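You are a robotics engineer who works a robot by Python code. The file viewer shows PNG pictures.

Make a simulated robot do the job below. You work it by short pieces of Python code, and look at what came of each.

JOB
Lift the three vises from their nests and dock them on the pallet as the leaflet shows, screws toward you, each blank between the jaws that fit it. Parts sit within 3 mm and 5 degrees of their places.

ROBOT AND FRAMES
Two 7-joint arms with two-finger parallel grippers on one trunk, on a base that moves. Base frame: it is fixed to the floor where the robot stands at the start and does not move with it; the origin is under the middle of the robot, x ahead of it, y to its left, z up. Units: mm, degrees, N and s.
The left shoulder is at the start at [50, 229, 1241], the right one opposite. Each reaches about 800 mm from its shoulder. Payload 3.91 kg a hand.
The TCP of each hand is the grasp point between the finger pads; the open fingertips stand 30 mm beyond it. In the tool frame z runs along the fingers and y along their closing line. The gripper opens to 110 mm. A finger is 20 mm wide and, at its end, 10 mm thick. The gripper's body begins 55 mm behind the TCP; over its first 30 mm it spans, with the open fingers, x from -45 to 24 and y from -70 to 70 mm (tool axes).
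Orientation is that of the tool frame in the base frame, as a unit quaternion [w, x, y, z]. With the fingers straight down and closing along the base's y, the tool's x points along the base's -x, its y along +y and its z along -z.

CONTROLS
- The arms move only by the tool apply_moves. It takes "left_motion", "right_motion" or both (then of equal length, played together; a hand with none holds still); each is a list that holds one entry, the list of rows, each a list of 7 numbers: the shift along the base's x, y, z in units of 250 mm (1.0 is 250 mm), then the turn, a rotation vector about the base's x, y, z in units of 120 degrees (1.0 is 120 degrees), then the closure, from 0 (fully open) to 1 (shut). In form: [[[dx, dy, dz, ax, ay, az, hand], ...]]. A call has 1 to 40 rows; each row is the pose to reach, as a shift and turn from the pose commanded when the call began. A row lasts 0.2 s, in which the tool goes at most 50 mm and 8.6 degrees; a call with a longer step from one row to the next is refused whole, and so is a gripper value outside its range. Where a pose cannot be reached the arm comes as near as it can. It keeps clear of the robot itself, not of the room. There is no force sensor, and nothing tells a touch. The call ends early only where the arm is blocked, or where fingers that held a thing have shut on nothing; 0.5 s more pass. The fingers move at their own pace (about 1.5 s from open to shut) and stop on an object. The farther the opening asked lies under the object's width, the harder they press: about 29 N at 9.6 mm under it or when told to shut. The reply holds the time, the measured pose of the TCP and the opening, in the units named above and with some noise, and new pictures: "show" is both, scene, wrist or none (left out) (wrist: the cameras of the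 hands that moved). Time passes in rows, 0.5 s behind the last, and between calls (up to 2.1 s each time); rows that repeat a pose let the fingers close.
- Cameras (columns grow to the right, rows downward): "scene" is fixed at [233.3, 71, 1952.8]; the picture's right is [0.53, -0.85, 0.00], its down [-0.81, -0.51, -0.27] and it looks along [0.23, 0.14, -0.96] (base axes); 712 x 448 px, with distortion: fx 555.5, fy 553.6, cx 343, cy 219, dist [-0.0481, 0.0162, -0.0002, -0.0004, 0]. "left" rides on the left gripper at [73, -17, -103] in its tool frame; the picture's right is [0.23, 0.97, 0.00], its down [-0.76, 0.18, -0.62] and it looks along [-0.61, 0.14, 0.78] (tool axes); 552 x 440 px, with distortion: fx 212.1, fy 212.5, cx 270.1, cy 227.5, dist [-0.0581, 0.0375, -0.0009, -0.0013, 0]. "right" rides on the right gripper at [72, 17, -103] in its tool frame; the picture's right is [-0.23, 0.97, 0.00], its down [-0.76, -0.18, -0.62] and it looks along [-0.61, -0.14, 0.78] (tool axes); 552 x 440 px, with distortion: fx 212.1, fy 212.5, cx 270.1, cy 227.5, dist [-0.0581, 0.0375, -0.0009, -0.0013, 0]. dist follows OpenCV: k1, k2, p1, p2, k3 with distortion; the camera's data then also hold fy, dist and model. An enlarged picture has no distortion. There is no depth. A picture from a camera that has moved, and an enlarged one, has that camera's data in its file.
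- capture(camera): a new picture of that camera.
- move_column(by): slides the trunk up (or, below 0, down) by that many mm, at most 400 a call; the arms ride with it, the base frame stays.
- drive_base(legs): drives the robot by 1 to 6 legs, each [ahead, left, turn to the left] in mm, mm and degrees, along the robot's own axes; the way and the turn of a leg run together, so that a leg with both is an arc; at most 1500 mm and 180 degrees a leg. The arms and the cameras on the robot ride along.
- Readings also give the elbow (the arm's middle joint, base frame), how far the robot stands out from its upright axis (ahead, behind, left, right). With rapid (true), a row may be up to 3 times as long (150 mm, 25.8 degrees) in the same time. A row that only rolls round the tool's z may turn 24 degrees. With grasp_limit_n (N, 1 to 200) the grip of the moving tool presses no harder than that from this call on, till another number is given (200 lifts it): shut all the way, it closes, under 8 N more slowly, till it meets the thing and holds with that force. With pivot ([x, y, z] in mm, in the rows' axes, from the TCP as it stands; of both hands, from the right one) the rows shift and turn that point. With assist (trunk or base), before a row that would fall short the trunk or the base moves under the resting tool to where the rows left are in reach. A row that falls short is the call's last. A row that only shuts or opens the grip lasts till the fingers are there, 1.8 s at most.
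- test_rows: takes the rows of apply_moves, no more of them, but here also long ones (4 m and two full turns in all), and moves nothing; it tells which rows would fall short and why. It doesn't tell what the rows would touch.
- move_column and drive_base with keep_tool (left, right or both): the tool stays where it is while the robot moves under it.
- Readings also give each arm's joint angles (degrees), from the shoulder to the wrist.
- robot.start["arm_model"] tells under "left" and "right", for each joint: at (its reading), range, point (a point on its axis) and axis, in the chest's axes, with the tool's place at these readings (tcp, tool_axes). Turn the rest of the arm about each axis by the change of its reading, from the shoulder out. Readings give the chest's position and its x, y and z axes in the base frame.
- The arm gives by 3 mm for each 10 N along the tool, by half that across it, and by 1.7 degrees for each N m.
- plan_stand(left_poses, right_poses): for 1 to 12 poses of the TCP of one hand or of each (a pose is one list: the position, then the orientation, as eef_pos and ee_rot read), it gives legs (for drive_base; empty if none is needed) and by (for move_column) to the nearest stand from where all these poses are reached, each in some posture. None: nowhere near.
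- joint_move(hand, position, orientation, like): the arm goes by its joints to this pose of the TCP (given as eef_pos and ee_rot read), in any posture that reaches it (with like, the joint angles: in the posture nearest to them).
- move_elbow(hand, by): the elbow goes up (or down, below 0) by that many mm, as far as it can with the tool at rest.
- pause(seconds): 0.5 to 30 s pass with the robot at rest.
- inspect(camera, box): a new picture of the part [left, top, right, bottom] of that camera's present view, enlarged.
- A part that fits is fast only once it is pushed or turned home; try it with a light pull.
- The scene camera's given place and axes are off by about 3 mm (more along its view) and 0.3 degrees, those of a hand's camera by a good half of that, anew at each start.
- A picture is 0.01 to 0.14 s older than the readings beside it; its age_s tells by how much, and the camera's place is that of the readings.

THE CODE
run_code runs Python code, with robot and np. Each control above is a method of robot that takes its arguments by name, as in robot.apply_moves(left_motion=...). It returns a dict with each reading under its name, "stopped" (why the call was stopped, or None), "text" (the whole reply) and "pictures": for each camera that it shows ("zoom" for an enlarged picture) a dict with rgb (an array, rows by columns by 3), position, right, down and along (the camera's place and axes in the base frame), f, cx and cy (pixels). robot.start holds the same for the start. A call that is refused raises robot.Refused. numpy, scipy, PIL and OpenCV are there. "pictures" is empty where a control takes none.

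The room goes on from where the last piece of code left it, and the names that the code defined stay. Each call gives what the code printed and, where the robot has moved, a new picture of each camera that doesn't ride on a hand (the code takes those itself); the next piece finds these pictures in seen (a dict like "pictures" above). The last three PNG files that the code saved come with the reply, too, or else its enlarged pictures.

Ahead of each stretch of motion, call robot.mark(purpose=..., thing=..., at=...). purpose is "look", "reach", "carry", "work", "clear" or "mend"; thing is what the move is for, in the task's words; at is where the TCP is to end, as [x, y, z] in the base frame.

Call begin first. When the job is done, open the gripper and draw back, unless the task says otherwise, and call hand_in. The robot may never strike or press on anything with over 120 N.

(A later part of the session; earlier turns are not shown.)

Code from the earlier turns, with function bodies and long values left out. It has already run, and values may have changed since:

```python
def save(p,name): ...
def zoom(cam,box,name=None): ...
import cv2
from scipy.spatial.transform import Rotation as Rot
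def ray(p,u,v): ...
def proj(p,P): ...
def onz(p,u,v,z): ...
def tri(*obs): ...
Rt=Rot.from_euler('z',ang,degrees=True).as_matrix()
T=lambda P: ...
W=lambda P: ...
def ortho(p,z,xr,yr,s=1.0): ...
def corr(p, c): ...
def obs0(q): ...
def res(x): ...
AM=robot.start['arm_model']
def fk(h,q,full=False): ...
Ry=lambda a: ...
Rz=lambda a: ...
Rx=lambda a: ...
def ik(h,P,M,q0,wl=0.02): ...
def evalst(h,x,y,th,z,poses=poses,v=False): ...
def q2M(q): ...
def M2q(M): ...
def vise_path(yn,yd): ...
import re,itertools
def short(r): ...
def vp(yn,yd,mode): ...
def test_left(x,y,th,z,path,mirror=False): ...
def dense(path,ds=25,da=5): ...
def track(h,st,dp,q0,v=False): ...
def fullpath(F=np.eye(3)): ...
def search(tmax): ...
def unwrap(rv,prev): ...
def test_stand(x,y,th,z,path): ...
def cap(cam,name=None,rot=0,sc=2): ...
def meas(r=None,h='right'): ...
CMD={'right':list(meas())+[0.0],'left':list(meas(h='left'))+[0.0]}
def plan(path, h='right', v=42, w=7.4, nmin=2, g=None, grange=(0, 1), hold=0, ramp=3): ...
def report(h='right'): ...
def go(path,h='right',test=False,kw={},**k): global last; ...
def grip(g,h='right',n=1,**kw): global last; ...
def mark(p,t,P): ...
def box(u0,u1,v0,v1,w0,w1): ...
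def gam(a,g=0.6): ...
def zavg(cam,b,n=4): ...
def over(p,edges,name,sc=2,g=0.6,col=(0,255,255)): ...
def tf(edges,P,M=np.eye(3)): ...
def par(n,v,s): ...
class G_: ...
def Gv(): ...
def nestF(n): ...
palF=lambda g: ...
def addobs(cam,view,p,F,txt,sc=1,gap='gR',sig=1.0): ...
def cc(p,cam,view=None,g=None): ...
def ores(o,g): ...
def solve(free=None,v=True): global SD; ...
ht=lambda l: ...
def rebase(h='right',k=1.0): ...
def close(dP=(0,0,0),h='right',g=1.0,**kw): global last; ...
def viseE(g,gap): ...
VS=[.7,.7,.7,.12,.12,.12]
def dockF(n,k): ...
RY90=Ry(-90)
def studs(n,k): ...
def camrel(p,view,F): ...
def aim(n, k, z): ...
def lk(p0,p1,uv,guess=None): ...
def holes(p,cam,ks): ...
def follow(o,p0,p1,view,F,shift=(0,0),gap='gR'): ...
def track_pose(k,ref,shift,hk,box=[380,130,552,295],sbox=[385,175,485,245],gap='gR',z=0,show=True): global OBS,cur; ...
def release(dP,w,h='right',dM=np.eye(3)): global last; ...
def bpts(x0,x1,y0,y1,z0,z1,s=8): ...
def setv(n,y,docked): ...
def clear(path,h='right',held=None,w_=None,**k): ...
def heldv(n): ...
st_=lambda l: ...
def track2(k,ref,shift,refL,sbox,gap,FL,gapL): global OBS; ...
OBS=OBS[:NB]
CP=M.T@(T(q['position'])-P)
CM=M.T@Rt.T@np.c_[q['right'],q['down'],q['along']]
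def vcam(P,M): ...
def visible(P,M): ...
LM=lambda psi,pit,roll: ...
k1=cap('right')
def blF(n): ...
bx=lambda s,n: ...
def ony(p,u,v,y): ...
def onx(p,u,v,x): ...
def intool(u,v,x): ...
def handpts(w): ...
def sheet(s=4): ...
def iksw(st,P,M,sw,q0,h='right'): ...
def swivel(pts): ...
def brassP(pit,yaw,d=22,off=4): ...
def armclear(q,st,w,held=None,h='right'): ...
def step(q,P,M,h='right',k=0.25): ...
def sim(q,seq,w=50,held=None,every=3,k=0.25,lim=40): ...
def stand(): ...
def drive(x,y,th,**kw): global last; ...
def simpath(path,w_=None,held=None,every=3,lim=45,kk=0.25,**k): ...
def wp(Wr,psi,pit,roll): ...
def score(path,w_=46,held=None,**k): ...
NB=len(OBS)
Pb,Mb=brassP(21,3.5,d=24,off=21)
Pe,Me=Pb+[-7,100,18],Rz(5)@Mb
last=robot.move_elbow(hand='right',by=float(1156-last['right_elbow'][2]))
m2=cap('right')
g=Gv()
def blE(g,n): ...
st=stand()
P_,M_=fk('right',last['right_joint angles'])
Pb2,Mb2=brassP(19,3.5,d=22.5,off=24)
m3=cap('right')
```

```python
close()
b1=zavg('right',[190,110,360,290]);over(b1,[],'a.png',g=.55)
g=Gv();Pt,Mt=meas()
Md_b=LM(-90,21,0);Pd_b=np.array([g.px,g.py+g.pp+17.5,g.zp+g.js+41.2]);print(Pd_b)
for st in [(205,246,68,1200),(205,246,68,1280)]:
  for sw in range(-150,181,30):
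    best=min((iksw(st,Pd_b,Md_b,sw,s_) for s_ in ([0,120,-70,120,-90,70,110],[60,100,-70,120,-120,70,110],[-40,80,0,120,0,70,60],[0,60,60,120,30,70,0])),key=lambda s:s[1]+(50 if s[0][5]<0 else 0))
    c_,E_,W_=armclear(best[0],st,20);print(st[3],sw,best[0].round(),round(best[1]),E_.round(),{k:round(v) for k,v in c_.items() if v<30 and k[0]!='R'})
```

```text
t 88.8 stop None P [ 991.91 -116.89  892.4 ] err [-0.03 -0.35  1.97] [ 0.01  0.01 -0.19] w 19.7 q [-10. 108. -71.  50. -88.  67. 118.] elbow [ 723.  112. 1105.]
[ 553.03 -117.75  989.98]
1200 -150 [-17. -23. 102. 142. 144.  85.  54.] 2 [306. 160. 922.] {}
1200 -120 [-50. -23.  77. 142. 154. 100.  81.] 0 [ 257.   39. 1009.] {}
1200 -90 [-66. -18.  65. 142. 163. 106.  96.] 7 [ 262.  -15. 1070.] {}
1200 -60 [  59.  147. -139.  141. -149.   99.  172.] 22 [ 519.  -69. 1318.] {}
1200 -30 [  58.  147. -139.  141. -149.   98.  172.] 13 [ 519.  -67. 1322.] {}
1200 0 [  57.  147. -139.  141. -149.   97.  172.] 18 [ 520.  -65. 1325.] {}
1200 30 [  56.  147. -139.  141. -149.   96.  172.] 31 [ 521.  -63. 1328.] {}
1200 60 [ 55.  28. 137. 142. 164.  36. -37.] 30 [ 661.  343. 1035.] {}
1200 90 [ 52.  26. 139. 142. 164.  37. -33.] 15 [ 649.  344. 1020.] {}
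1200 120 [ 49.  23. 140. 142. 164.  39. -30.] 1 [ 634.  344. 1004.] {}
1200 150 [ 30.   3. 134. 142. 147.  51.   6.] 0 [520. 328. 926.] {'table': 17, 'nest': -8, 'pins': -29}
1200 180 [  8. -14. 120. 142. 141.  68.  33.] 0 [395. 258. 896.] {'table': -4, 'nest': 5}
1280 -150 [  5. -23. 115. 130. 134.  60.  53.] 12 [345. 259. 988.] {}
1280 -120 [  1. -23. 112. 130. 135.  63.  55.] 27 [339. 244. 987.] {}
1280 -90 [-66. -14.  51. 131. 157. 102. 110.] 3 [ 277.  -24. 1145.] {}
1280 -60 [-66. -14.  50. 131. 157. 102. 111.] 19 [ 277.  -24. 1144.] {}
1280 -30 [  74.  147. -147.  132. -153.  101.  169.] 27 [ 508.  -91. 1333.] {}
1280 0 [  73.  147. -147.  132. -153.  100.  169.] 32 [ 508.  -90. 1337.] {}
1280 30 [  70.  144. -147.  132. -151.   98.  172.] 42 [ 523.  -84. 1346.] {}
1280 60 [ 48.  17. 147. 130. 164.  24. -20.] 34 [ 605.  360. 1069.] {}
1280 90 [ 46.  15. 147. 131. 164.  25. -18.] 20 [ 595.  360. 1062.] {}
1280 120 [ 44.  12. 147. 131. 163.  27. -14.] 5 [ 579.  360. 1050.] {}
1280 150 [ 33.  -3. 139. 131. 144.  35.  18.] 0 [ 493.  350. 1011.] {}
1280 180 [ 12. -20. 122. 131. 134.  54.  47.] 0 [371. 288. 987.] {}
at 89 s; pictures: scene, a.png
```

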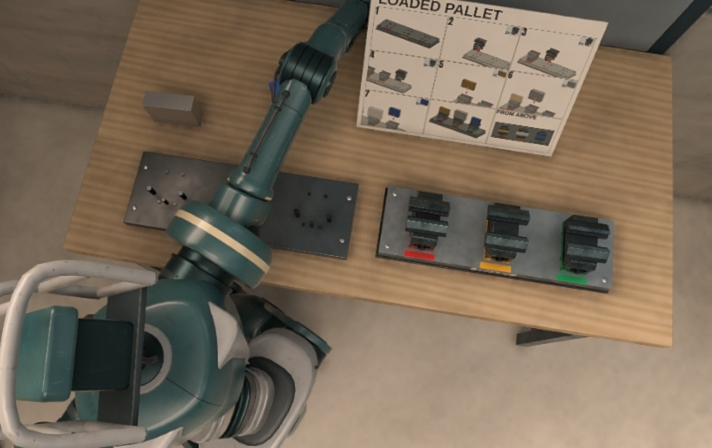

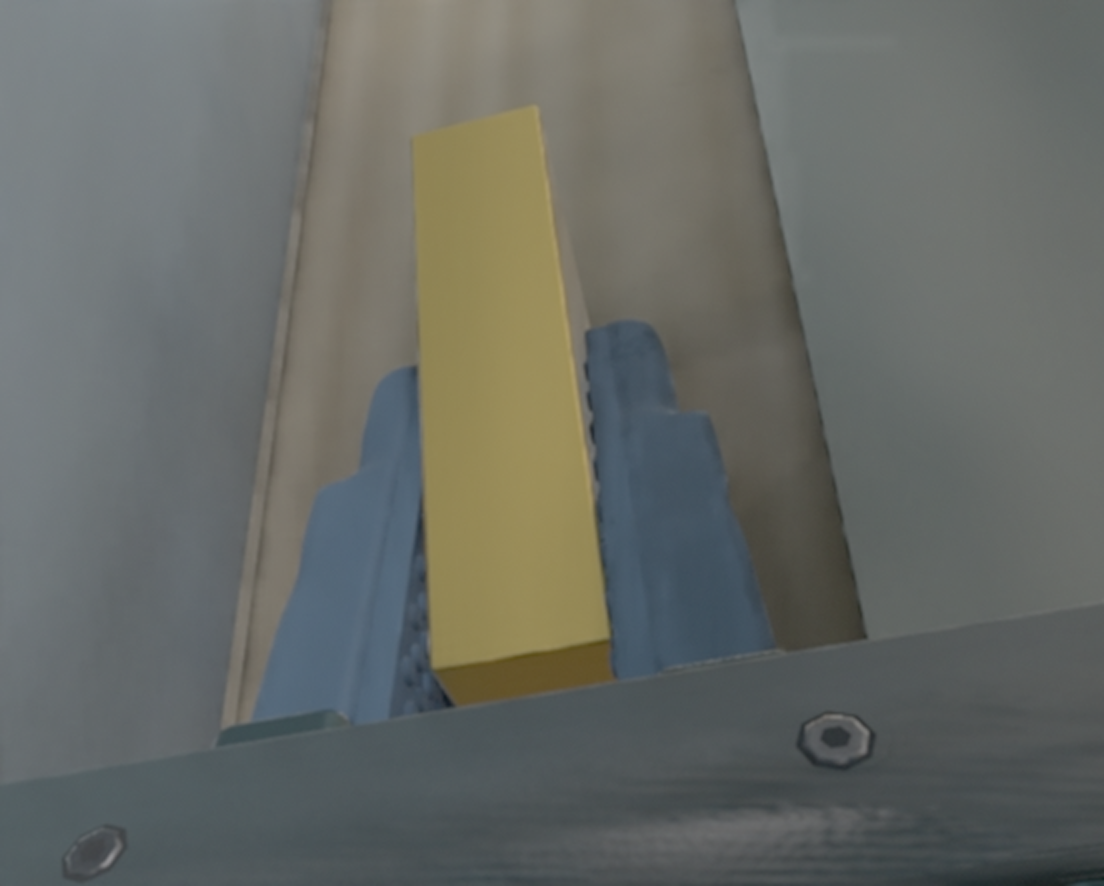

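```python
Pt=np.array([991.6,-117,891.2]);Mt=meas()[1]
HB=(bpts(-9.7,9.7,-44.6,44.6,0,54.4)@Rz(3.5).T+[992.6,-134.3,g.zt]-Pt)@Mt
def run(q,seq,w=20,held=None,k=0.2,ce=4,skip=()):
    rg=np.array(AM['right']['range']);mm=99;cm={};mj=0;wj=None
    for i,(st,P,M) in enumerate(seq):
        R=Rz(st[2]);Pl_=R.T@(P-[st[0],st[1],st[3]]);qn=step(q,Pl_,R.T@M,k=k);mj=max(mj,np.abs(qn-q).max());q=qn
        d=np.r_[q-rg[:,0],rg[:,1]-q]
        if d.min()<mm: mm=d.min();wj=(int(d.argmin()%7+1),i)
        if np.linalg.norm(fk('right',q)[0]-Pl_)>3: return q,-99,wj,0,{}
        if ce and i%ce==0:
            for n,v in armclear(q,st,w,held)[0].items(): cm[n]=min(v,cm.get(n,999))
    return q,round(mm),wj,round(mj),{k:round(v) for k,v in cm.items() if v<35}
dn=lambda st,path:[(st,a,b) for a,b,_ in dense(path,25,5)]
S2=stand();q0_=np.array(last['right_joint angles'])
for S3 in [np.array([158,213,22,1150.]),np.array([150,190,30,1150.])]:
 for E in [wp((830,200,1050),-35,21,0),wp((800,200,1060),-20,21,0)]:
  for sw in (None,-75):
    pA=[(Pt,Mt),(Pt+[0,12,12],Mt),(Pt+[-5,110,45],Rz(6)@Mt),E];dz=S3[3]-S2[3]
    a=run(q0_,dn(S2,pA),held=HB);q=a[0];s0_=swivel(fk('right',q,True)[2])
    if sw: q=iksw(S2,*E,sw,[70,115,-80,100,-130,80,100])[0]
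    E2=(E[0]+[0,0,dz],E[1]);Sa=S2+[0,0,0,dz]
    b=run(q,[(Sa*(1-t)+S3*t,*E2) for t in np.linspace(0,1,20)],held=HB)
    c_=run(b[0],dn(S3,[E2,([730,20,1085],LM(35,21,0)),([553,-152,1040],LM(90,21,0)),([553,-152,990],LM(90,21,0))]),held=HB)
    print(S3,E[0].round(),sw,round(s0_));print('  ',a[0].round(),a[1:]);print('  ',b[0].round(),b[1:]);print('  ',c_[0].round(),c_[1:])
```

```text
[ 158.  213.   22. 1150.] [975.  98. 982.] None -23
   [   7.  139.  -63.  107. -130.   56.  132.] (8, (2, 16), 5, {'sheet': 17, 'strut': 6, 'table': 0, 'foot': 28, 'panel': 9})
   [ -68.  161.   36.   50. -117.   66.  100.] (-14, (2, 19), 9, {'panel': 22})
   [   8.  120.  -72.   94. -162.  -86.   34.] (-14, (2, 0), 29, {'sheet': 16, 'panel': 22})
[ 158.  213.   22. 1150.] [975.  98. 982.] -75 -23
   [   7.  139.  -63.  107. -130.   56.  132.] (8, (2, 16), 5, {'sheet': 17, 'strut': 6, 'table': 0, 'foot': 28, 'panel': 9})
   [  90.   28.  -86.   50. -160.   81.   83.] (-7, (5, 13), 6, {'panel': 22})
   [ 100.  121. -110.   94.  -28.   90. -102.] (6, (5, 0), 29, {'sheet': 16, 'panel': 22})
[ 158.  213.   22. 1150.] [967. 139. 992.] None -32
   [  17.  141.  -64.  114. -142.   52.  129.] (6, (2, 19), 6, {'sheet': 17, 'strut': 6, 'table': 0, 'foot': 28, 'panel': 9})
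   [ -63.  157.   38.   63. -124.   58.  101.] (-10, (2, 19), 11, {'panel': 26})
   [  -2.   87.    5.  123. -137.   38.   51.] (-99, (2, 0), 0, {})
[ 158.  213.   22. 1150.] [967. 139. 992.] -75 -32
   [  17.  141.  -64.  114. -142.   52.  129.] (6, (2, 19), 6, {'sheet': 17, 'strut': 6, 'table': 0, 'foot': 28, 'panel': 9})
   [  88.   33.  -80.   63. -162.   75.   76.] (-4, (5, 14), 6, {'panel': 26})
   [  97.  121. -109.   94.  -26.   89. -103.] (4, (5, 0), 33, {'Ra': 12, 'Rb': 0, 'Yb': 20, 'panel': 26})
[ 150.  190.   30. 1150.] [975.  98. 982.] None -23
   [   7.  139.  -63.  107. -130.   56.  132.] (8, (2, 16), 5, {'sheet': 17, 'strut': 6, 'table': 0, 'foot': 28, 'panel': 9})
   [ -64.  153.   32.   58. -118.   69.  104.] (-6, (2, 19), 8, {'panel': 22})
   [  20.  124.  -89.   97. -161.  -86.   30.] (-6, (2, 0), 24, {'sheet': 16, 'panel': 22})
[ 150.  190.   30. 1150.] [975.  98. 982.] -75 -23
   [   7.  139.  -63.  107. -130.   56.  132.] (8, (2, 16), 5, {'sheet': 17, 'strut': 6, 'table': 0, 'foot': 28, 'panel': 9})
   [  87.   39.  -81.   58. -164.   86.   83.] (-7, (5, 14), 5, {'panel': 22})
   [  97.  133. -108.   97.  -28.   90. -102.] (2, (5, 0), 47, {'sheet': 16, 'panel': 22})
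[ 150.  190.   30. 1150.] [967. 139. 992.] None -32
   [  17.  141.  -64.  114. -142.   52.  129.] (6, (2, 19), 6, {'sheet': 17, 'strut': 6, 'table': 0, 'foot': 28, 'panel': 9})
   [ -59.  149.   33.   69. -126.   61.  104.] (-2, (2, 19), 10, {'panel': 26})
   [  -8.   84.   15.  126. -143.   49.   55.] (-99, (2, 0), 0, {})
[ 150.  190.   30. 1150.] [967. 139. 992.] -75 -32
   [  17.  141.  -64.  114. -142.   52.  129.] (6, (2, 19), 6, {'sheet': 17, 'strut': 6, 'table': 0, 'foot': 28, 'panel': 9})
   [  84.   42.  -74.   69. -165.   80.   76.] (-4, (5, 15), 5, {'panel': 26})
   [ 104.  134. -108.   97.  -32.   92.  -98.] (1, (5, 0), 38, {'Ra': 12, 'Rb': 0, 'Yb': 20, 'panel': 26})
at 89 s; pictures: none, as the robot has not moved
```

```python
for S3 in [np.array([158,213,22,1150.]),np.array([165,200,18,1170.])]:
 for E in [wp((815,200,1125),-25,50,0),wp((800,170,1130),-10,55,0)]:
  for sw in (None,-75):
    pA=[(Pt,Mt),(Pt+[0,12,12],Mt),(Pt+[-5,110,45],Rz(6)@Mt),(Pt+[-25,210,70],LM(-62,32,0)),E];dz=S3[3]-S2[3]
    a=run(q0_,dn(S2,pA),held=HB,ce=2);q=a[0];s0_=swivel(fk('right',q,True)[2])
    if sw: q=iksw(S2,*E,sw,[70,115,-80,100,-130,80,100])[0]
    E2=(E[0]+[0,0,dz],E[1]);Sa=S2+[0,0,0,dz]
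    b=run(q,[(Sa*(1-t)+S3*t,*E2) for t in np.linspace(0,1,20)],held=HB)
    c_=run(b[0],dn(S3,[E2,([720,40,1075],LM(40,42,0)),([553,-152,1040],LM(90,21,0)),([553,-152,990],LM(90,21,0))]),held=HB)
    print(S3,E[0].round(),sw,round(s0_));print('  ',a[0].round(),a[1:],q.round());print('  ',b[0].round(),b[1:]);print('  ',c_[0].round(),c_[1:])
```

```text
[ 158.  213.   22. 1150.] [926. 148. 979.] None -49
   [ 32. 140. -59. 108. -97.  58.  88.] (7, (2, 20), 6, {'sheet': 17, 'strut': 6, 'table': 0, 'foot': 28, 'panel': 9}) [ 32. 140. -59. 108. -97.  58.  88.]
   [-62. 158.  43.  53. -87.  67.  75.] (-11, (2, 19), 11, {})
   [-33.  45.  63.  94. -53. 111. -77.] (-11, (2, 0), 11, {})
[ 158.  213.   22. 1150.] [926. 148. 979.] -75 -49
   [ 32. 140. -59. 108. -97.  58.  88.] (7, (2, 20), 6, {'sheet': 17, 'strut': 6, 'table': 0, 'foot': 28, 'panel': 9}) [  57.  129.  -61.  108. -110.   78.   82.]
   [  89.   27.  -65.   53. -143.   92.   63.] (6, (6, 9), 11, {})
   [  91.  120. -107.   94.  -23.   88. -106.] (22, (4, 15), 16, {})
[ 158.  213.   22. 1150.] [907. 151. 974.] None -57
   [ 43. 142. -63. 111. -92.  54.  67.] (5, (2, 23), 7, {'sheet': 17, 'strut': 6, 'table': 0, 'foot': 28, 'panel': 9}) [ 43. 142. -63. 111. -92.  54.  67.]
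   [-57. 152.  44.  63. -82.  60.  62.] (-5, (2, 19), 16, {})
   [-33.  45.  63.  94. -53. 111. -77.] (-5, (2, 0), 11, {'Ra': 12, 'Rb': 0, 'Yb': 20})
[ 158.  213.   22. 1150.] [907. 151. 974.] -75 -57
   [ 43. 142. -63. 111. -92.  54.  67.] (5, (2, 23), 7, {'sheet': 17, 'strut': 6, 'table': 0, 'foot': 28, 'panel': 9}) [  60.  135.  -64.  111. -101.   69.   65.]
   [  84.   33.  -58.   63. -137.   92.   51.] (11, (6, 11), 9, {})
   [  86.  119. -105.   94.  -20.   87. -109.] (22, (4, 12), 17, {'Ra': 12, 'Rb': 0, 'Yb': 20})
[ 165.  200.   18. 1170.] [926. 148. 979.] None -49
   [ 32. 140. -59. 108. -97.  58.  88.] (7, (2, 20), 6, {'sheet': 17, 'strut': 6, 'table': 0, 'foot': 28, 'panel': 9}) [ 32. 140. -59. 108. -97.  58.  88.]
   [-65. 166.  46.  46. -85.  68.  73.] (-19, (2, 19), 11, {})
   [-31.  47.  53.  96. -54. 105. -80.] (-19, (2, 0), 14, {})
[ 165.  200.   18. 1170.] [926. 148. 979.] -75 -49
   [ 32. 140. -59. 108. -97.  58.  88.] (7, (2, 20), 6, {'sheet': 17, 'strut': 6, 'table': 0, 'foot': 28, 'panel': 9}) [  57.  129.  -61.  108. -110.   78.   82.]
   [  91.   19.  -69.   46. -141.   90.   64.] (5, (6, 9), 12, {})
   [  84.  113. -107.   96.  -19.   81. -111.] (22, (4, 16), 17, {})
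[ 165.  200.   18. 1170.] [907. 151. 974.] None -57
   [ 43. 142. -63. 111. -92.  54.  67.] (5, (2, 23), 7, {'sheet': 17, 'strut': 6, 'table': 0, 'foot': 28, 'panel': 9}) [ 43. 142. -63. 111. -92.  54.  67.]
   [-61. 159.  47.  58. -81.  61.  61.] (-12, (2, 19), 18, {})
   [-31.  47.  53.  96. -53. 105. -80.] (-12, (2, 0), 14, {'Ra': 12, 'Rb': 0, 'Yb': 20})
[ 165.  200.   18. 1170.] [907. 151. 974.] -75 -57
   [ 43. 142. -63. 111. -92.  54.  67.] (5, (2, 23), 7, {'sheet': 17, 'strut': 6, 'table': 0, 'foot': 28, 'panel': 9}) [  60.  135.  -64.  111. -101.   69.   65.]
   [  87.   25.  -61.   58. -137.   90.   51.] (10, (6, 10), 11, {})
   [  78.  112. -104.   96.  -17.   81. -114.] (22, (4, 13), 19, {'Ra': 12, 'Rb': 0, 'Yb': 20})
at 89 s; pictures: none, as the robot has not moved
```

```python
P0c,M0c=CMD['right'][:2];E=wp((820,195,1128),-10,54,0)
path=[(P0c+[0,12,13],M0c),(P0c+[-5,110,46],Rz(6)@M0c),(P0c+[-25,210,72],LM(-62,32,0)),E]
for kk in (0.05,0.25): simpath(path,held=HB,v=20,w=4.5,ramp=4,every=3,kk=kk,lim=35)
mark('carry','brass blank',[553,-152,990])
go(path,v=20,w=4.5,ramp=4)
print('swivel',swivel(fk('right',last['right_joint angles'],True)[2]))
b2=zavg('right',[190,110,360,290]);over(b2,[],'a.png',g=.7)
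```

```text
0 [ 992. -114.  894.] [-10. 108. -71.  51. -88.  67. 118.] sw -8 el [ 723.  115. 1108.] {'sheet': 19, 'strut': 7, 'table': 2, 'foot': 30, 'panel': 9}
3 [991. -77. 917.] [-11. 113. -66.  57. -90.  71. 120.] sw -11 el [ 718.  126. 1134.] {'strut': 29, 'table': 25, 'panel': 11}
6 [988. -21. 933.] [-13. 119. -59.  67. -93.  75. 124.] sw -14 el [ 710.  143. 1163.] {'panel': 17}
9 [981.  35. 948.] [-11. 126. -55.  78. -94.  74. 125.] sw -17 el [ 694.  153. 1196.] {'panel': 30}
12 [969.  86. 961.] [ -5. 133. -53.  89. -95.  70. 123.] sw -22 el [ 668.  145. 1230.] {}
15 [959. 119. 966.] [  3. 137. -53.  97. -97.  64. 118.] sw -27 el [ 644.  126. 1248.] {}
18 [949. 145. 970.] [ 10. 139. -54. 103. -98.  58. 110.] sw -32 el [ 625.  102. 1255.] {}
21 [941. 164. 973.] [ 18. 140. -55. 106. -96.  53.  97.] sw -38 el [ 609.   74. 1253.] {}
24 [933. 174. 974.] [ 26. 141. -58. 107. -92.  49.  80.] sw -44 el [ 597.   45. 1243.] {}
27 [930. 176. 974.] [ 31. 140. -59. 107. -88.  48.  70.] sw -48 el [ 592.   29. 1232.] {}
0 [ 992. -114.  894.] [-10. 108. -71.  51. -88.  67. 118.] sw -8 el [ 723.  115. 1108.] {'sheet': 19, 'strut': 7, 'table': 2, 'foot': 30, 'panel': 9}
3 [991. -77. 917.] [-11. 113. -66.  57. -91.  72. 120.] sw -12 el [ 718.  125. 1134.] {'strut': 29, 'table': 25, 'panel': 11}
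6 [988. -21. 933.] [-12. 119. -59.  67. -94.  75. 124.] sw -15 el [ 710.  140. 1163.] {'panel': 17}
9 [981.  35. 948.] [-10. 125. -54.  78. -96.  76. 125.] sw -19 el [ 694.  147. 1194.] {'panel': 30}
12 [969.  86. 961.] [ -2. 131. -53.  89. -97.  72. 123.] sw -26 el [ 669.  134. 1225.] {}
15 [959. 119. 966.] [   8.  134.  -53.   97. -101.   68.  118.] sw -33 el [ 647.  107. 1237.] {}
18 [949. 145. 970.] [  17.  135.  -53.  103. -103.   64.  108.] sw -40 el [ 630.   75. 1236.] {}
21 [941. 164. 973.] [  27.  136.  -55.  106. -102.   61.   95.] sw -49 el [ 617.   43. 1224.] {}
24 [933. 174. 974.] [ 37. 135. -57. 107. -98.  59.  79.] sw -56 el [ 606.   13. 1205.] {}
27 [930. 176. 974.] [ 44. 135. -59. 107. -96.  60.  69.] sw -62 el [ 602.   -4. 1188.] {}
t 95.6 stop None P [928.24 174.45 974.8 ] err [-1.74 -1.16  0.51] [-0.04  0.4   0.14] w 19.7 q [ 38. 138. -59. 107. -92.  55.  69.] elbow [ 596.    8. 1209.]
swivel -55.845410938362924
at 96 s; pictures: scene, a.png
```

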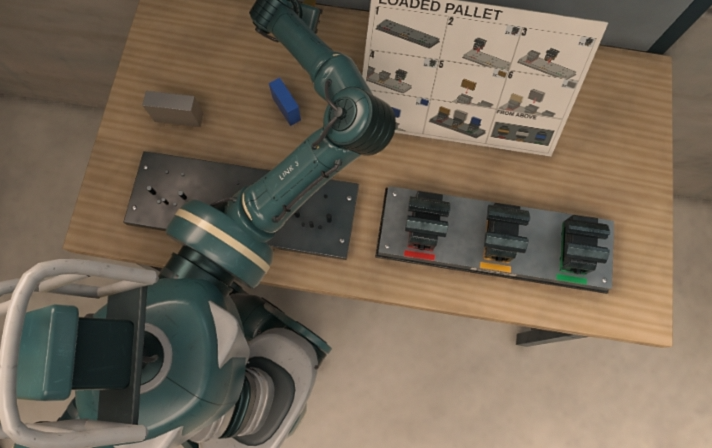

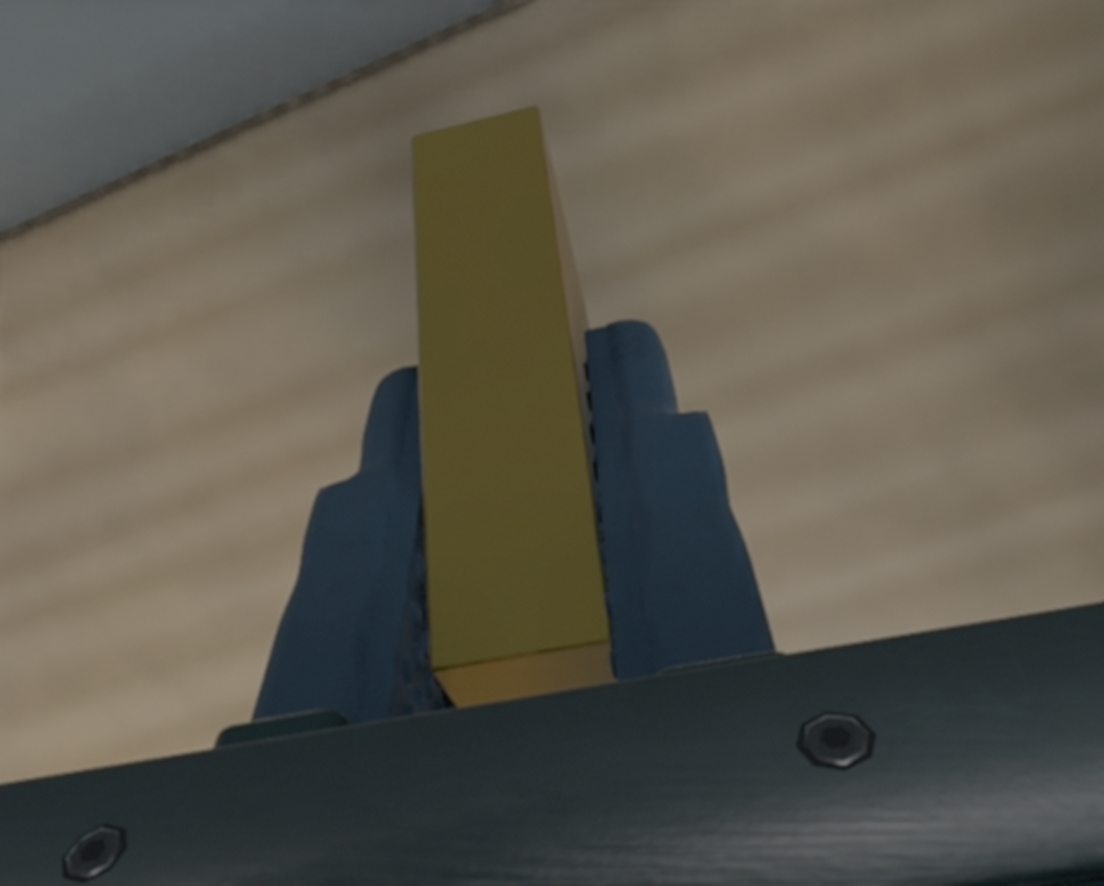

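```python
q0_=np.array(last['right_joint angles']);S2=stand();E=meas()
def rest(tp):
    Mg=LM(91.8,tp,0);Mu=LM(40.4,tp,0);Mk=LM(90,tp,0)
    return [([553,-152,990],LM(90,21,0)),([555,-160,1045],LM(90,28,0)),([640,120,1060],LM(90,55,0)),([719,416,990],Mg),([719,416,920],Mg),([719,416,990],Mg),([620,100,1110],Mk),([553,-250,1110],Mk),([553,-285,1020],Mk),([553,-285,1080],Mk),([660,-40,1080],LM(65,tp,0)),([775,188,980],Mu),([775,188,908],Mu),([775,188,980],Mu),([640,-100,1120],LM(65,tp,0)),([553,-400,1120],Mk),([553,-435,1008],Mk)]
for S3 in [np.array([160,213,22,1180.]),np.array([170,213,25,1230.]),np.array([175,215,30,1200.])]:
  for sw in (None,-75):
    q=q0_ if sw is None else iksw(S2,*E,sw,q0_)[0];Sa=np.r_[S2[:3],S3[3]]
    a=run(q,[(S2*(1-t)+Sa*t,*E) for t in np.linspace(0,1,10)],held=HB,k=.15)
    b=run(a[0],[(Sa*(1-t)+S3*t,*E) for t in np.linspace(0,1,25)],held=HB,k=.15)
    c_=run(b[0],dn(S3,[E,([780,110,1045],LM(25,48,0)),([553,-152,1040],LM(90,21,0)),([553,-152,990],LM(90,21,0))]),held=HB,k=.15)
    d_=run(c_[0],dn(S3,rest(80)),w=50,k=.15,ce=0)
    print(S3,sw)
    for x in (a,b,c_,d_): print('  ',x[0].round(),x[1:])
```

```text
[ 160.  213.   22. 1180.] None
   [  42.  124.  -78.  109. -119.   45.   91.] (10, (2, 0), 3, {})
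   [  74.   29.  -66.   56. -140.   75.   57.] (23, (5, 21), 5, {})
   [  84.  117. -110.   92.  -19.   84. -115.] (23, (4, 12), 22, {'Ra': 12, 'Rb': 0, 'Yb': 20})
   [  71.  113.  -83.   58.  -70.   91. -123.] (4, (6, 63), 10, {})
[ 160.  213.   22. 1180.] -75
   [  58.  123.  -85.  109. -121.   53.   85.] (17, (2, 0), 3, {})
   [  78.   30.  -74.   56. -135.   72.   60.] (24, (2, 0), 4, {})
   [  89.  118. -112.   92.  -21.   85. -113.] (23, (4, 12), 20, {'Ra': 12, 'Rb': 0, 'Yb': 20})
   [  71.  113.  -83.   58.  -70.   91. -123.] (4, (6, 63), 10, {})
[ 170.  213.   25. 1230.] None
   [  41.  118.  -84.  107. -128.   42.  100.] (10, (2, 0), 4, {})
   [  69.   36.  -70.   62. -140.   71.   64.] (24, (5, 22), 4, {})
   [  91.  120. -123.   89.  -21.   84. -122.] (20, (4, 12), 29, {'Ra': 12, 'Rb': 0, 'Yb': 20})
   [  76.  117.  -97.   59.  -66.   83. -127.] (16, (4, 53), 9, {})
[ 170.  213.   25. 1230.] -75
   [  57.  118.  -93.  107. -128.   48.   93.] (17, (2, 0), 4, {})
   [  74.   37.  -79.   62. -135.   68.   67.] (29, (5, 20), 4, {})
   [  94.  121. -123.   89.  -23.   84. -120.] (20, (4, 12), 27, {'Ra': 12, 'Rb': 0, 'Yb': 20})
   [  76.  117.  -97.   59.  -66.   83. -127.] (16, (4, 53), 9, {})
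[ 175.  215.   30. 1200.] None
   [  42.  122.  -81.  108. -122.   44.   95.] (10, (2, 0), 3, {})
   [  66.   46.  -63.   73. -141.   78.   65.] (23, (5, 24), 4, {})
   [  95.  133. -116.   92.  -28.   90. -114.] (11, (2, 21), 30, {'Ra': 12, 'Rb': 0, 'Yb': 20})
   [  77.  124.  -94.   57.  -68.   88. -129.] (9, (2, 66), 9, {})
[ 175.  215.   30. 1200.] -75
   [  58.  121.  -88.  108. -124.   51.   88.] (17, (2, 0), 3, {})
   [  72.   47.  -73.   73. -135.   75.   68.] (26, (2, 0), 3, {})
   [  97.  134. -116.   92.  -29.   91. -113.] (11, (2, 21), 27, {'Ra': 12, 'Rb': 0, 'Yb': 20})
   [  77.  124.  -94.   57.  -68.   88. -129.] (9, (2, 66), 9, {})
at 96 s; pictures: none, as the robot has not moved
```

```python
last=robot.move_column(by=198,keep_tool='right');report();print(stand())
assert last['stopped'] is None
drive(168,215,24,keep_tool='right')
print('swivel',swivel(fk('right',last['right_joint angles'],True)[2]))
b3=zavg('right',[190,110,360,290]);over(b3,[],'a.png',g=.7,sc=1)
```

```text
t 98.9 stop None P [929.96 174.91 973.1 ] err [-0.03 -0.69 -1.19] [-0.01  0.39  0.04] w 19.7 q [  38.  118.  -82.  107. -128.   41.  102.] elbow [ 670.   34. 1333.]
[ 206.02  246.02   68.23 1229.6 ]
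[-49.62  -2.23] -44.334381813265125 None [171.83 211.74   0.  ] [ 173.47  209.96   23.63 1229.1 ]
t 105.8 stop None P [927.77 170.52 974.3 ] err [0. 0. 0.] [-0. -0.  0.] w 19.7 q [  65.   32.  -60.   61. -147.   74.   61.] elbow [ 600.  -14. 1124.]
swivel -113.91596600418877
at 106 s; pictures: scene, a.png
```

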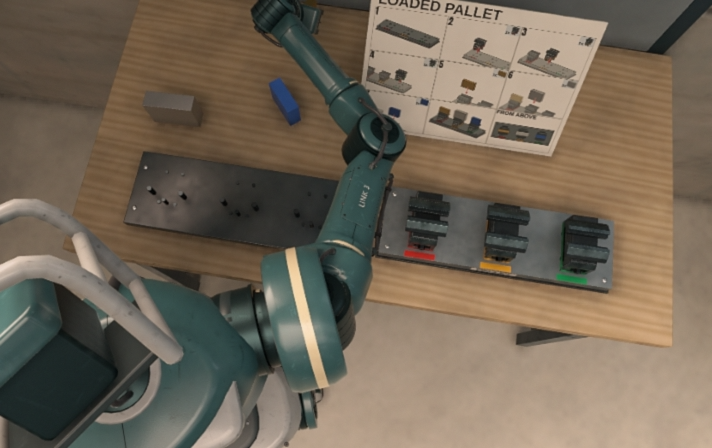

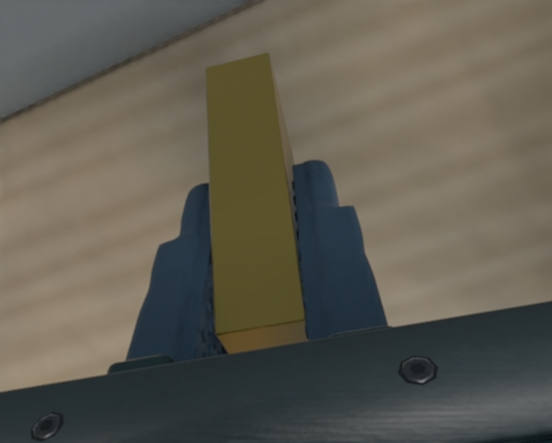

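```python
par('vr10',np.zeros(6),VS);par('bB2',[992.6,-134.3,3.5],[2,.7,2])
F2=lambda g:(np.r_[g.bB2[:2],g.zt],Rz(g.bB2[2]))
addobs('cr','vr10',b1,F2,bx('412,137:t,-l,h;538,104:-t,-l,h;433,672:t,l,h;610,638:-t,l,h','B'),sc=2)
solve(['vr10','bB2']);g=Gv();OBS=OBS[:NB]
def toolfrom(p):
    # tool pose (table axes) that goes with a corrected camera pose
    c0=corr(vcam(np.zeros(3),np.eye(3)),Gv().cr);C0=Rt.T@np.c_[c0['right'],c0['down'],c0['along']];p0=T(c0['position'])
    C=Rt.T@np.c_[p['right'],p['down'],p['along']];M=C@C0.T;return T(p['position'])-M@p0,M
Pt,Mt=toolfrom(cc(b1,'cr','vr10'));Pb_,Mb_=F2(g);IH=(Mt.T@(Pb_-Pt),Mt.T@Mb_);print(Pt,IH)
def seatF(n,k):
    g=Gv();P,M=dockF('d'+n,k)(g);return P+M@[g.js,0,0],M@RY90.T
def toolfor(Pb_,Mb_,IH): M=Mb_@IH[1].T;return Pb_-M@IH[0],M
Ps,Ms=seatF('R',1);PdB,MdB=toolfor(Ps,Ms@Rz(180),IH);print(Ps,PdB,Rot.from_matrix(MdB@LM(90,21,0).T).as_rotvec(degrees=True))
q0_=np.array(last['right_joint angles']);S3=stand();E=meas()
for p1,p2 in itertools.product([(10,55),(20,62)],[(60,45),(70,50),(75,42)]):
    c_=run(q0_,dn(S3,[E,([830,135,1030],LM(*p1,0)),([640,-40,1055],LM(*p2,0)),(PdB+[0,0,50],MdB),(PdB+[0,0,16],MdB)]),held=HB,k=.15,ce=2);print(p1,p2,c_[0].round(),c_[1:])
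```

```text
vr10 [ 0.2   0.56  0.04 -0.05  0.    0.01] +- [0.66 0.52 0.49 0.11 0.12 0.12]
bB2 [ 993.59 -134.76    3.5 ] +- [0.73 0.56 0.21]
rms [1.7, 1.6, 1.0, 1.5, 1.6, 0.3, 0.4, 0.3, 0.7, 1.1, 0.9, 0.9, 0.6, 0.7, 0.5, 0.7, 0.6, 0.3, 0.4, 0.5, 0.5, 0.1, 1.7, 0.6, 0.6, 0.7, 0.5, 0.6, 0.4, 0.7, 0.6, 0.6, 0.6, 0.4, 0.5, 0.6]
  outlier 0 (j0,-jw,gR+o) [-4.85  2.27]
  outlier 22 (0,-bw,-L2) [2.92 5.13]
  outlier 22 (bt,-bw,-L2) [2.16 2.88]
Traceback (most recent call last):
  File "code84", line 9, in <module>
    Pt,Mt=toolfrom(cc(b1,'cr','vr10'));Pb_,Mb_=F2(g);IH=(Mt.T@(Pb_-Pt),Mt.T@Mb_);print(Pt,IH)
          ~~~~~~~~^^^^^^^^^^^^^^^^^^^^
  File "code84", line 7, in toolfrom
    c0=corr(vcam(np.zeros(3),np.eye(3)),Gv().cr);C0=Rt.T@np.c_[c0['right'],c0['down'],c0['along']];p0=T(c0['position'])
            ~~~~^^^^^^^^^^^^^^^^^^^^^^^
  File "code53", line 6, in vcam
    p={k:v for k,v in q.items() if k!='rgb'};p['position']=W(P+M@CP);p['right'],p['down'],p['along']=(Rt@M@CM).T;return p
                      ^^^^^^^
AttributeError: 'numpy.ndarray' object has no attribute 'items'. Did you mean: 'item'?
at 106 s; pictures: none, as the robot has not moved
```

```python
def vcam(P,M):
    p={k:v for k,v in k1.items() if k!='rgb'};p['position']=W(P+M@CP);p['right'],p['down'],p['along']=(Rt@M@CM).T;return p
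Pt,Mt=toolfrom(cc(b1,'cr','vr10'));Pb_,Mb_=F2(g);IH=(Mt.T@(Pb_-Pt),Mt.T@Mb_);print(Pt,IH)
def seatF(n,k):
    g=Gv();P,M=dockF('d'+n,k)(g);return P+M@[g.js,0,0],M@RY90.T
def toolfor(Pb_,Mb_,IH): M=Mb_@IH[1].T;return Pb_-M@IH[0],M
Ps,Ms=seatF('R',1);PdB,MdB=toolfor(Ps,Ms@Rz(180),IH);print(Ps,PdB,Rot.from_matrix(MdB@LM(90,21,0).T).as_rotvec(degrees=True))
q0_=np.array(last['right_joint angles']);S3=stand();E=meas()
for p1,p2 in itertools.product([(10,55),(20,62)],[(60,45),(70,50),(75,42)]):
    c_=run(q0_,dn(S3,[E,([830,135,1030],LM(*p1,0)),([640,-40,1055],LM(*p2,0)),(PdB+[0,0,50],MdB),(PdB+[0,0,16],MdB)]),held=HB,k=.15,ce=2);print(p1,p2,c_[0].round(),c_[1:])
```

```text
[ 991.13 -115.54  891.56] (array([-32.49,  -1.22,  33.27]), array([[ 0.  , -0.36,  0.93],
       [-1.  , -0.  , -0.  ],
       [ 0.  , -0.93, -0.36]]))
[ 553.07 -134.8   948.78] [ 554.31 -154.13  991.07] [-0.13 -0.02  0.09]
(10, 55) (60, 45) [  86.  119. -117.   91.  -19.   83. -121.] (18, (4, 14), 19, {'Ra': 29, 'Rb': 8})
(10, 55) (70, 50) [  80.  118. -115.   91.  -16.   82. -124.] (18, (5, 0), 13, {'Ra': 29, 'Rb': 8})
(10, 55) (75, 42) [  77.  117. -114.   91.  -14.   82. -125.] (18, (5, 0), 16, {'Rb': 25})
(20, 62) (60, 45) [  86.  119. -117.   91.  -19.   83. -121.] (18, (5, 0), 16, {'Ra': 29, 'Rb': 8})
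(20, 62) (70, 50) [  79.  117. -115.   91.  -15.   82. -124.] (18, (5, 0), 14, {'Ra': 29, 'Rb': 8})
(20, 62) (75, 42) [  75.  117. -113.   91.  -13.   82. -126.] (18, (5, 0), 16, {'Rb': 25})
at 106 s; pictures: none, as the robot has not moved
```

```python
path=[([835,135,1030],LM(10,55,0)),([640,-40,1062],LM(70,49,0)),(PdB+[0,0,52],MdB),(PdB+[-0.5,0,14],MdB)]
simpath(path,held=HB,v=26,w=5,ramp=4,every=3,kk=.15,lim=40)
mark('carry','brass blank',PdB)
go(path,v=26,w=5,ramp=4)
n1=zavg('right',[160,90,400,300]);over(n1,[],'a.png')
SB=[380,170,480,245];n1s=zavg('scene',SB);over(n1s,[],'c.png')
```

```text
0 [923. 169. 978.] [  65.   34.  -62.   64. -145.   74.   61.] sw -112 el [ 600.  -25. 1125.] {}
3 [ 877.  154. 1009.] [  65.   46.  -63.   84. -138.   77.   59.] sw -108 el [ 589.  -87. 1139.] {}
6 [ 817.  125. 1035.] [  63.   61.  -62.  103. -128.   73.   50.] sw -102 el [ 556. -158. 1161.] {}
9 [ 769.   90. 1046.] [  60.   76.  -61.  115. -116.   62.   36.] sw -96 el [ 508. -216. 1190.] {}
12 [ 725.   51. 1054.] [ 56.  91. -61. 121. -99.  49.  12.] sw -87 el [ 450. -258. 1230.] {}
15 [ 680.    5. 1060.] [ 56. 105. -66. 122. -71.  41. -26.] sw -78 el [ 388. -278. 1272.] {}
18 [ 630.  -51. 1062.] [ 64. 117. -79. 120. -46.  48. -66.] sw -74 el [ 325. -285. 1287.] {}
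21 [ 593. -101. 1059.] [ 74. 123. -93. 111. -30.  63. -94.] sw -73 el [ 287. -287. 1271.] {}
24 [ 563. -142. 1052.] [  79.  123. -104.   99.  -20.   79. -111.] sw -69 el [ 284. -288. 1254.] {}
27 [ 554. -154. 1011.] [  81.  118. -115.   92.  -16.   83. -123.] sw -62 el [ 304. -290. 1242.] {'Ra': 33, 'Rb': 12, 'Yb': 39}
28 [ 554. -154. 1005.] [  80.  118. -116.   91.  -16.   82. -124.] sw -61 el [ 308. -290. 1242.] {'Ra': 27, 'Rb': 6, 'Yb': 33}
t 111.9 stop None P [ 554.89 -153.25 1006.3 ] err [1.08 0.88 1.23] [ 0.1  -0.14 -0.2 ] w 19.7 q [  81.  118. -116.   92.  -16.   82. -123.] elbow [ 306. -288. 1239.]
at 112 s; pictures: scene, a.png, c.png
```

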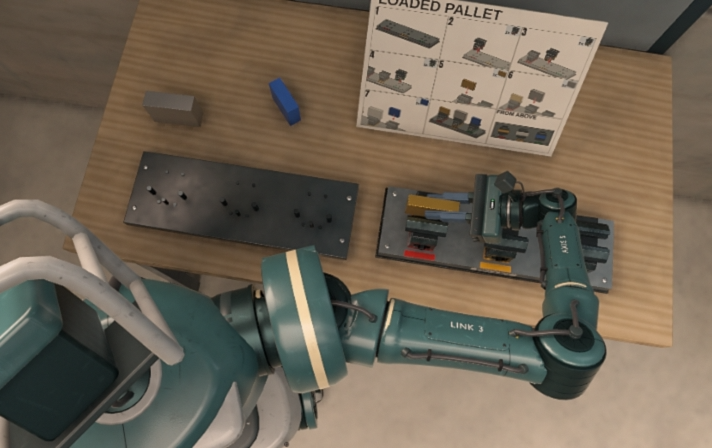

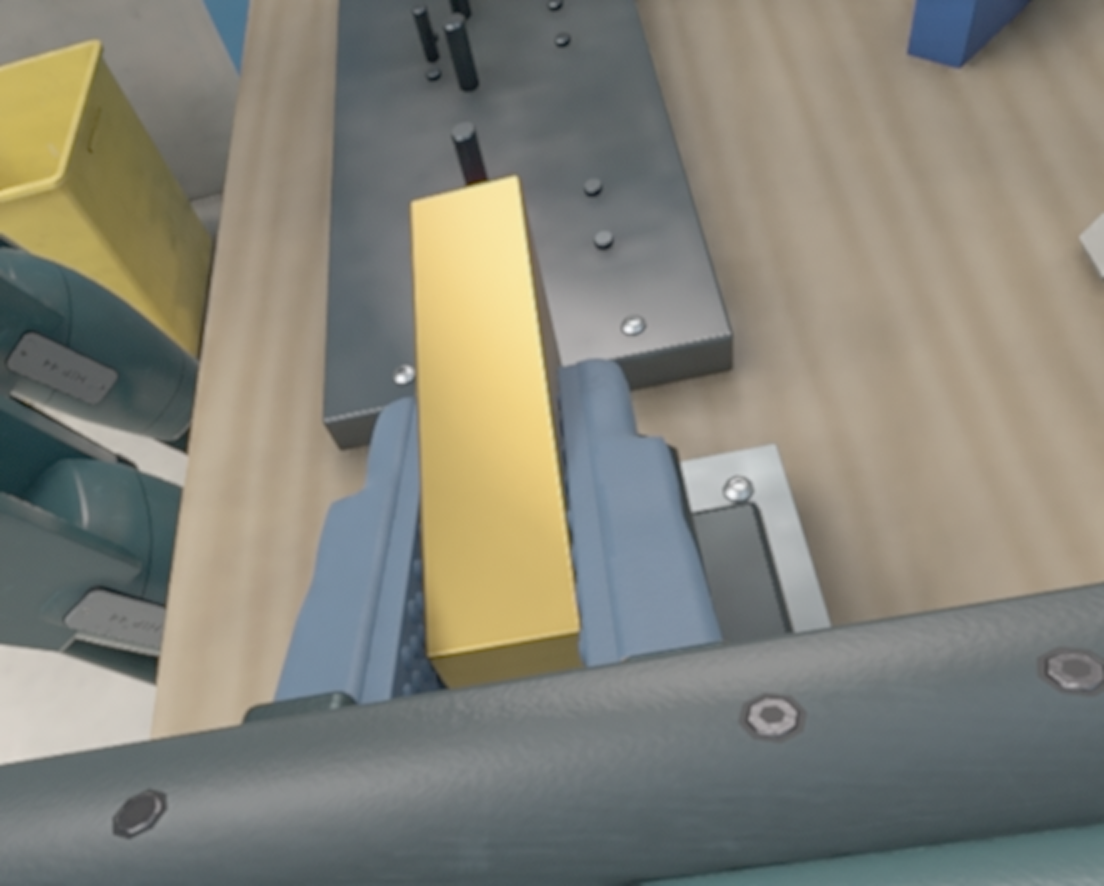

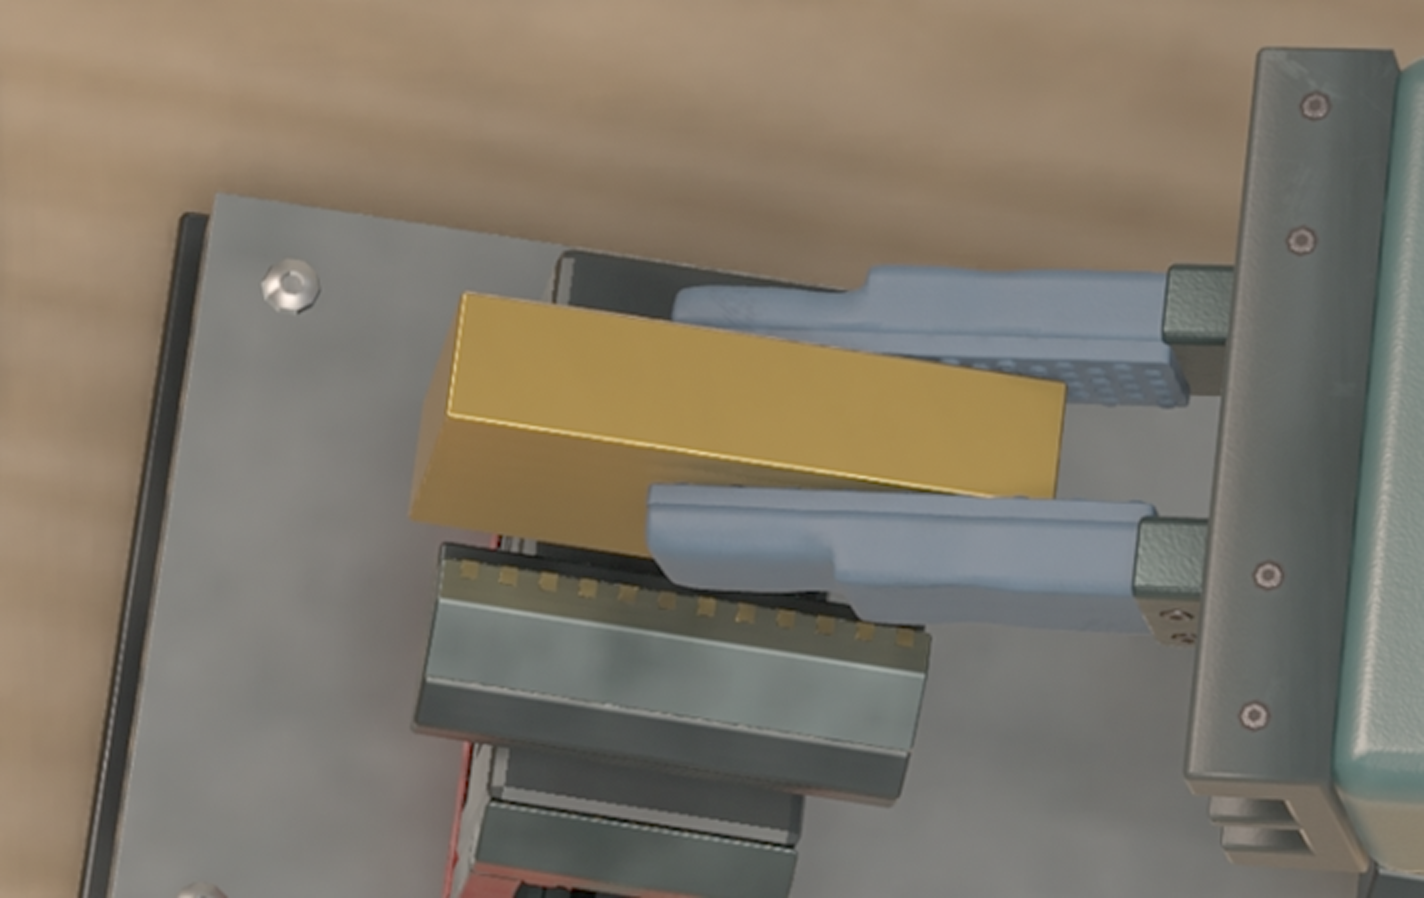

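```python
def heldF(nm,n,k):
    def F(g):
        P,M=dockF('d'+n,k)(g);P=P+M@[g.js,0,0];M=M@RY90.T;h=getattr(g,nm)
        return P+M@h[:3],M@cv2.Rodrigues(np.radians(h[3:]))[0]
    return F
par('k1_',[0,0,14,0,0,0],[10,10,10,.5,.3,1]);par('vr11',np.zeros(6),VS);par('pcx',70,10);par('pcy',225,10)
FB=heldF('k1_','R',1)
addobs('cr','vr11',n1,FB,bx('411,203:-t,l,h;518,175:t,l,h;427,657:-t,-l,h;579,630:t,-l,h','B'),sc=2)
addobs('cs',None,n1s,FB,bx('464,292:t,l,h;448,415:-t,l,h;1066,383:t,-l,h;410,518:-t,l,0','B'),sc=2,sig=.7)
addobs('cr','vr11',n1,palF,'775,444:pcx,pcy,0',sc=2);addobs('cs',None,n1s,palF,'217,193:pcx,pcy,0',sc=2)
solve(['k1_','vr11','pcx','pcy'])
```

```text
pcx=69.46 pcy=230.11
k1_ [ 1.93  0.37 15.58 -0.16 -0.06 -0.02] +- [0.28 0.18 0.65 0.2  0.21 0.14]
vr11 [ 0.78 -1.17  0.    0.03 -0.01  0.  ] +- [0.46 0.45 0.58 0.1  0.1  0.11]
rms [1.7, 1.6, 1.0, 1.5, 1.6, 0.3, 0.4, 0.3, 0.7, 1.1, 0.9, 0.9, 0.6, 0.7, 0.5, 0.7, 0.6, 0.3, 0.4, 0.5, 0.5, 0.1, 1.7, 0.6, 0.6, 0.7, 0.5, 0.6, 0.4, 0.7, 0.6, 0.6, 0.6, 0.4, 0.5, 0.4, 0.3, 0.4, 0.2]
  outlier 0 (j0,-jw,gR+o) [-4.85  2.27]
  outlier 22 (0,-bw,-L2) [2.92 5.13]
  outlier 22 (bt,-bw,-L2) [2.16 2.88]
at 112 s; pictures: none, as the robot has not moved
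```

```python
def refit(ref,n,k,z,sbox,hbox,shift):
    global OBS,curp
    OBS=OBS[:NB];d=zavg('right',hbox);ds=zavg('scene',sbox);curp=(d,ds)
    par('kk_',[0,0,z,0,0,0],[10,10,10,.5,.3,1]);par('vv',np.zeros(6),VS);F=heldF('kk_',n,k)
    for o,p0 in ref:
        p1=d if o[0]=='cr' else ds;Fo=o[3] if o[3] in STAT else F
        g=Gv();P,M=Fo(g);guess=proj(cc(p1,o[0]),W(np.array(eval(o[5],{},g.__dict__))@M.T+P)) if (o[0]=='cs' or o[3] in STAT) else o[4]
        uv=lk(p0,p1,o[4],guess)
        OBS.append((o[0],'vv' if o[0]=='cr' else None,{a:b for a,b in p1.items() if a!='rgb'},Fo,np.array(uv,float),o[5],o[6],o[7]))
    solve(['kk_','vv']);over(d,[],'a.png',sc=1);over(ds,[],'c.png',sc=2)
STAT=[palF]
refB=[(OBS[NB],n1),(OBS[NB+1],n1s),(OBS[NB+2],n1)]
P0c,M0c=CMD['right'][:2]
go([(P0c+[-1.8,-0.3,-6],M0c)],v=4,w=1,ramp=2)
refit(refB,'R',1,9.5,SB,[160,90,400,300],None)
```

```text
t 112.8 stop None P [ 551.61 -154.58 1000.3 ] err [-0.4  -0.15  1.23] [ 0.02  0.03 -0.  ] w 19.7 q [  81.  118. -117.   91.  -16.   82. -124.] elbow [ 308. -292. 1239.]

kk_ [ 0.01  0.08  9.44 -0.12 -0.05  0.03] +- [0.28 0.19 0.64 0.21 0.21 0.14]
vv [ 0.82 -1.51 -0.21  0.08 -0.01 -0.  ] +- [0.45 0.47 0.58 0.11 0.1  0.11]
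rms [1.7, 1.6, 1.0, 1.5, 1.6, 0.3, 0.4, 0.3, 0.7, 1.1, 0.9, 0.9, 0.6, 0.7, 0.5, 0.7, 0.6, 0.3, 0.4, 0.5, 0.5, 0.1, 1.7, 0.6, 0.6, 0.7, 0.5, 0.6, 0.4, 0.7, 0.6, 0.6, 0.6, 0.4, 0.5, 0.4, 0.4, 0.5]
  outlier 0 (j0,-jw,gR+o) [-4.85  2.27]
  outlier 22 (0,-bw,-L2) [2.92 5.13]
  outlier 22 (bt,-bw,-L2) [2.16 2.88]
at 113 s; pictures: scene, a.png, c.png
```

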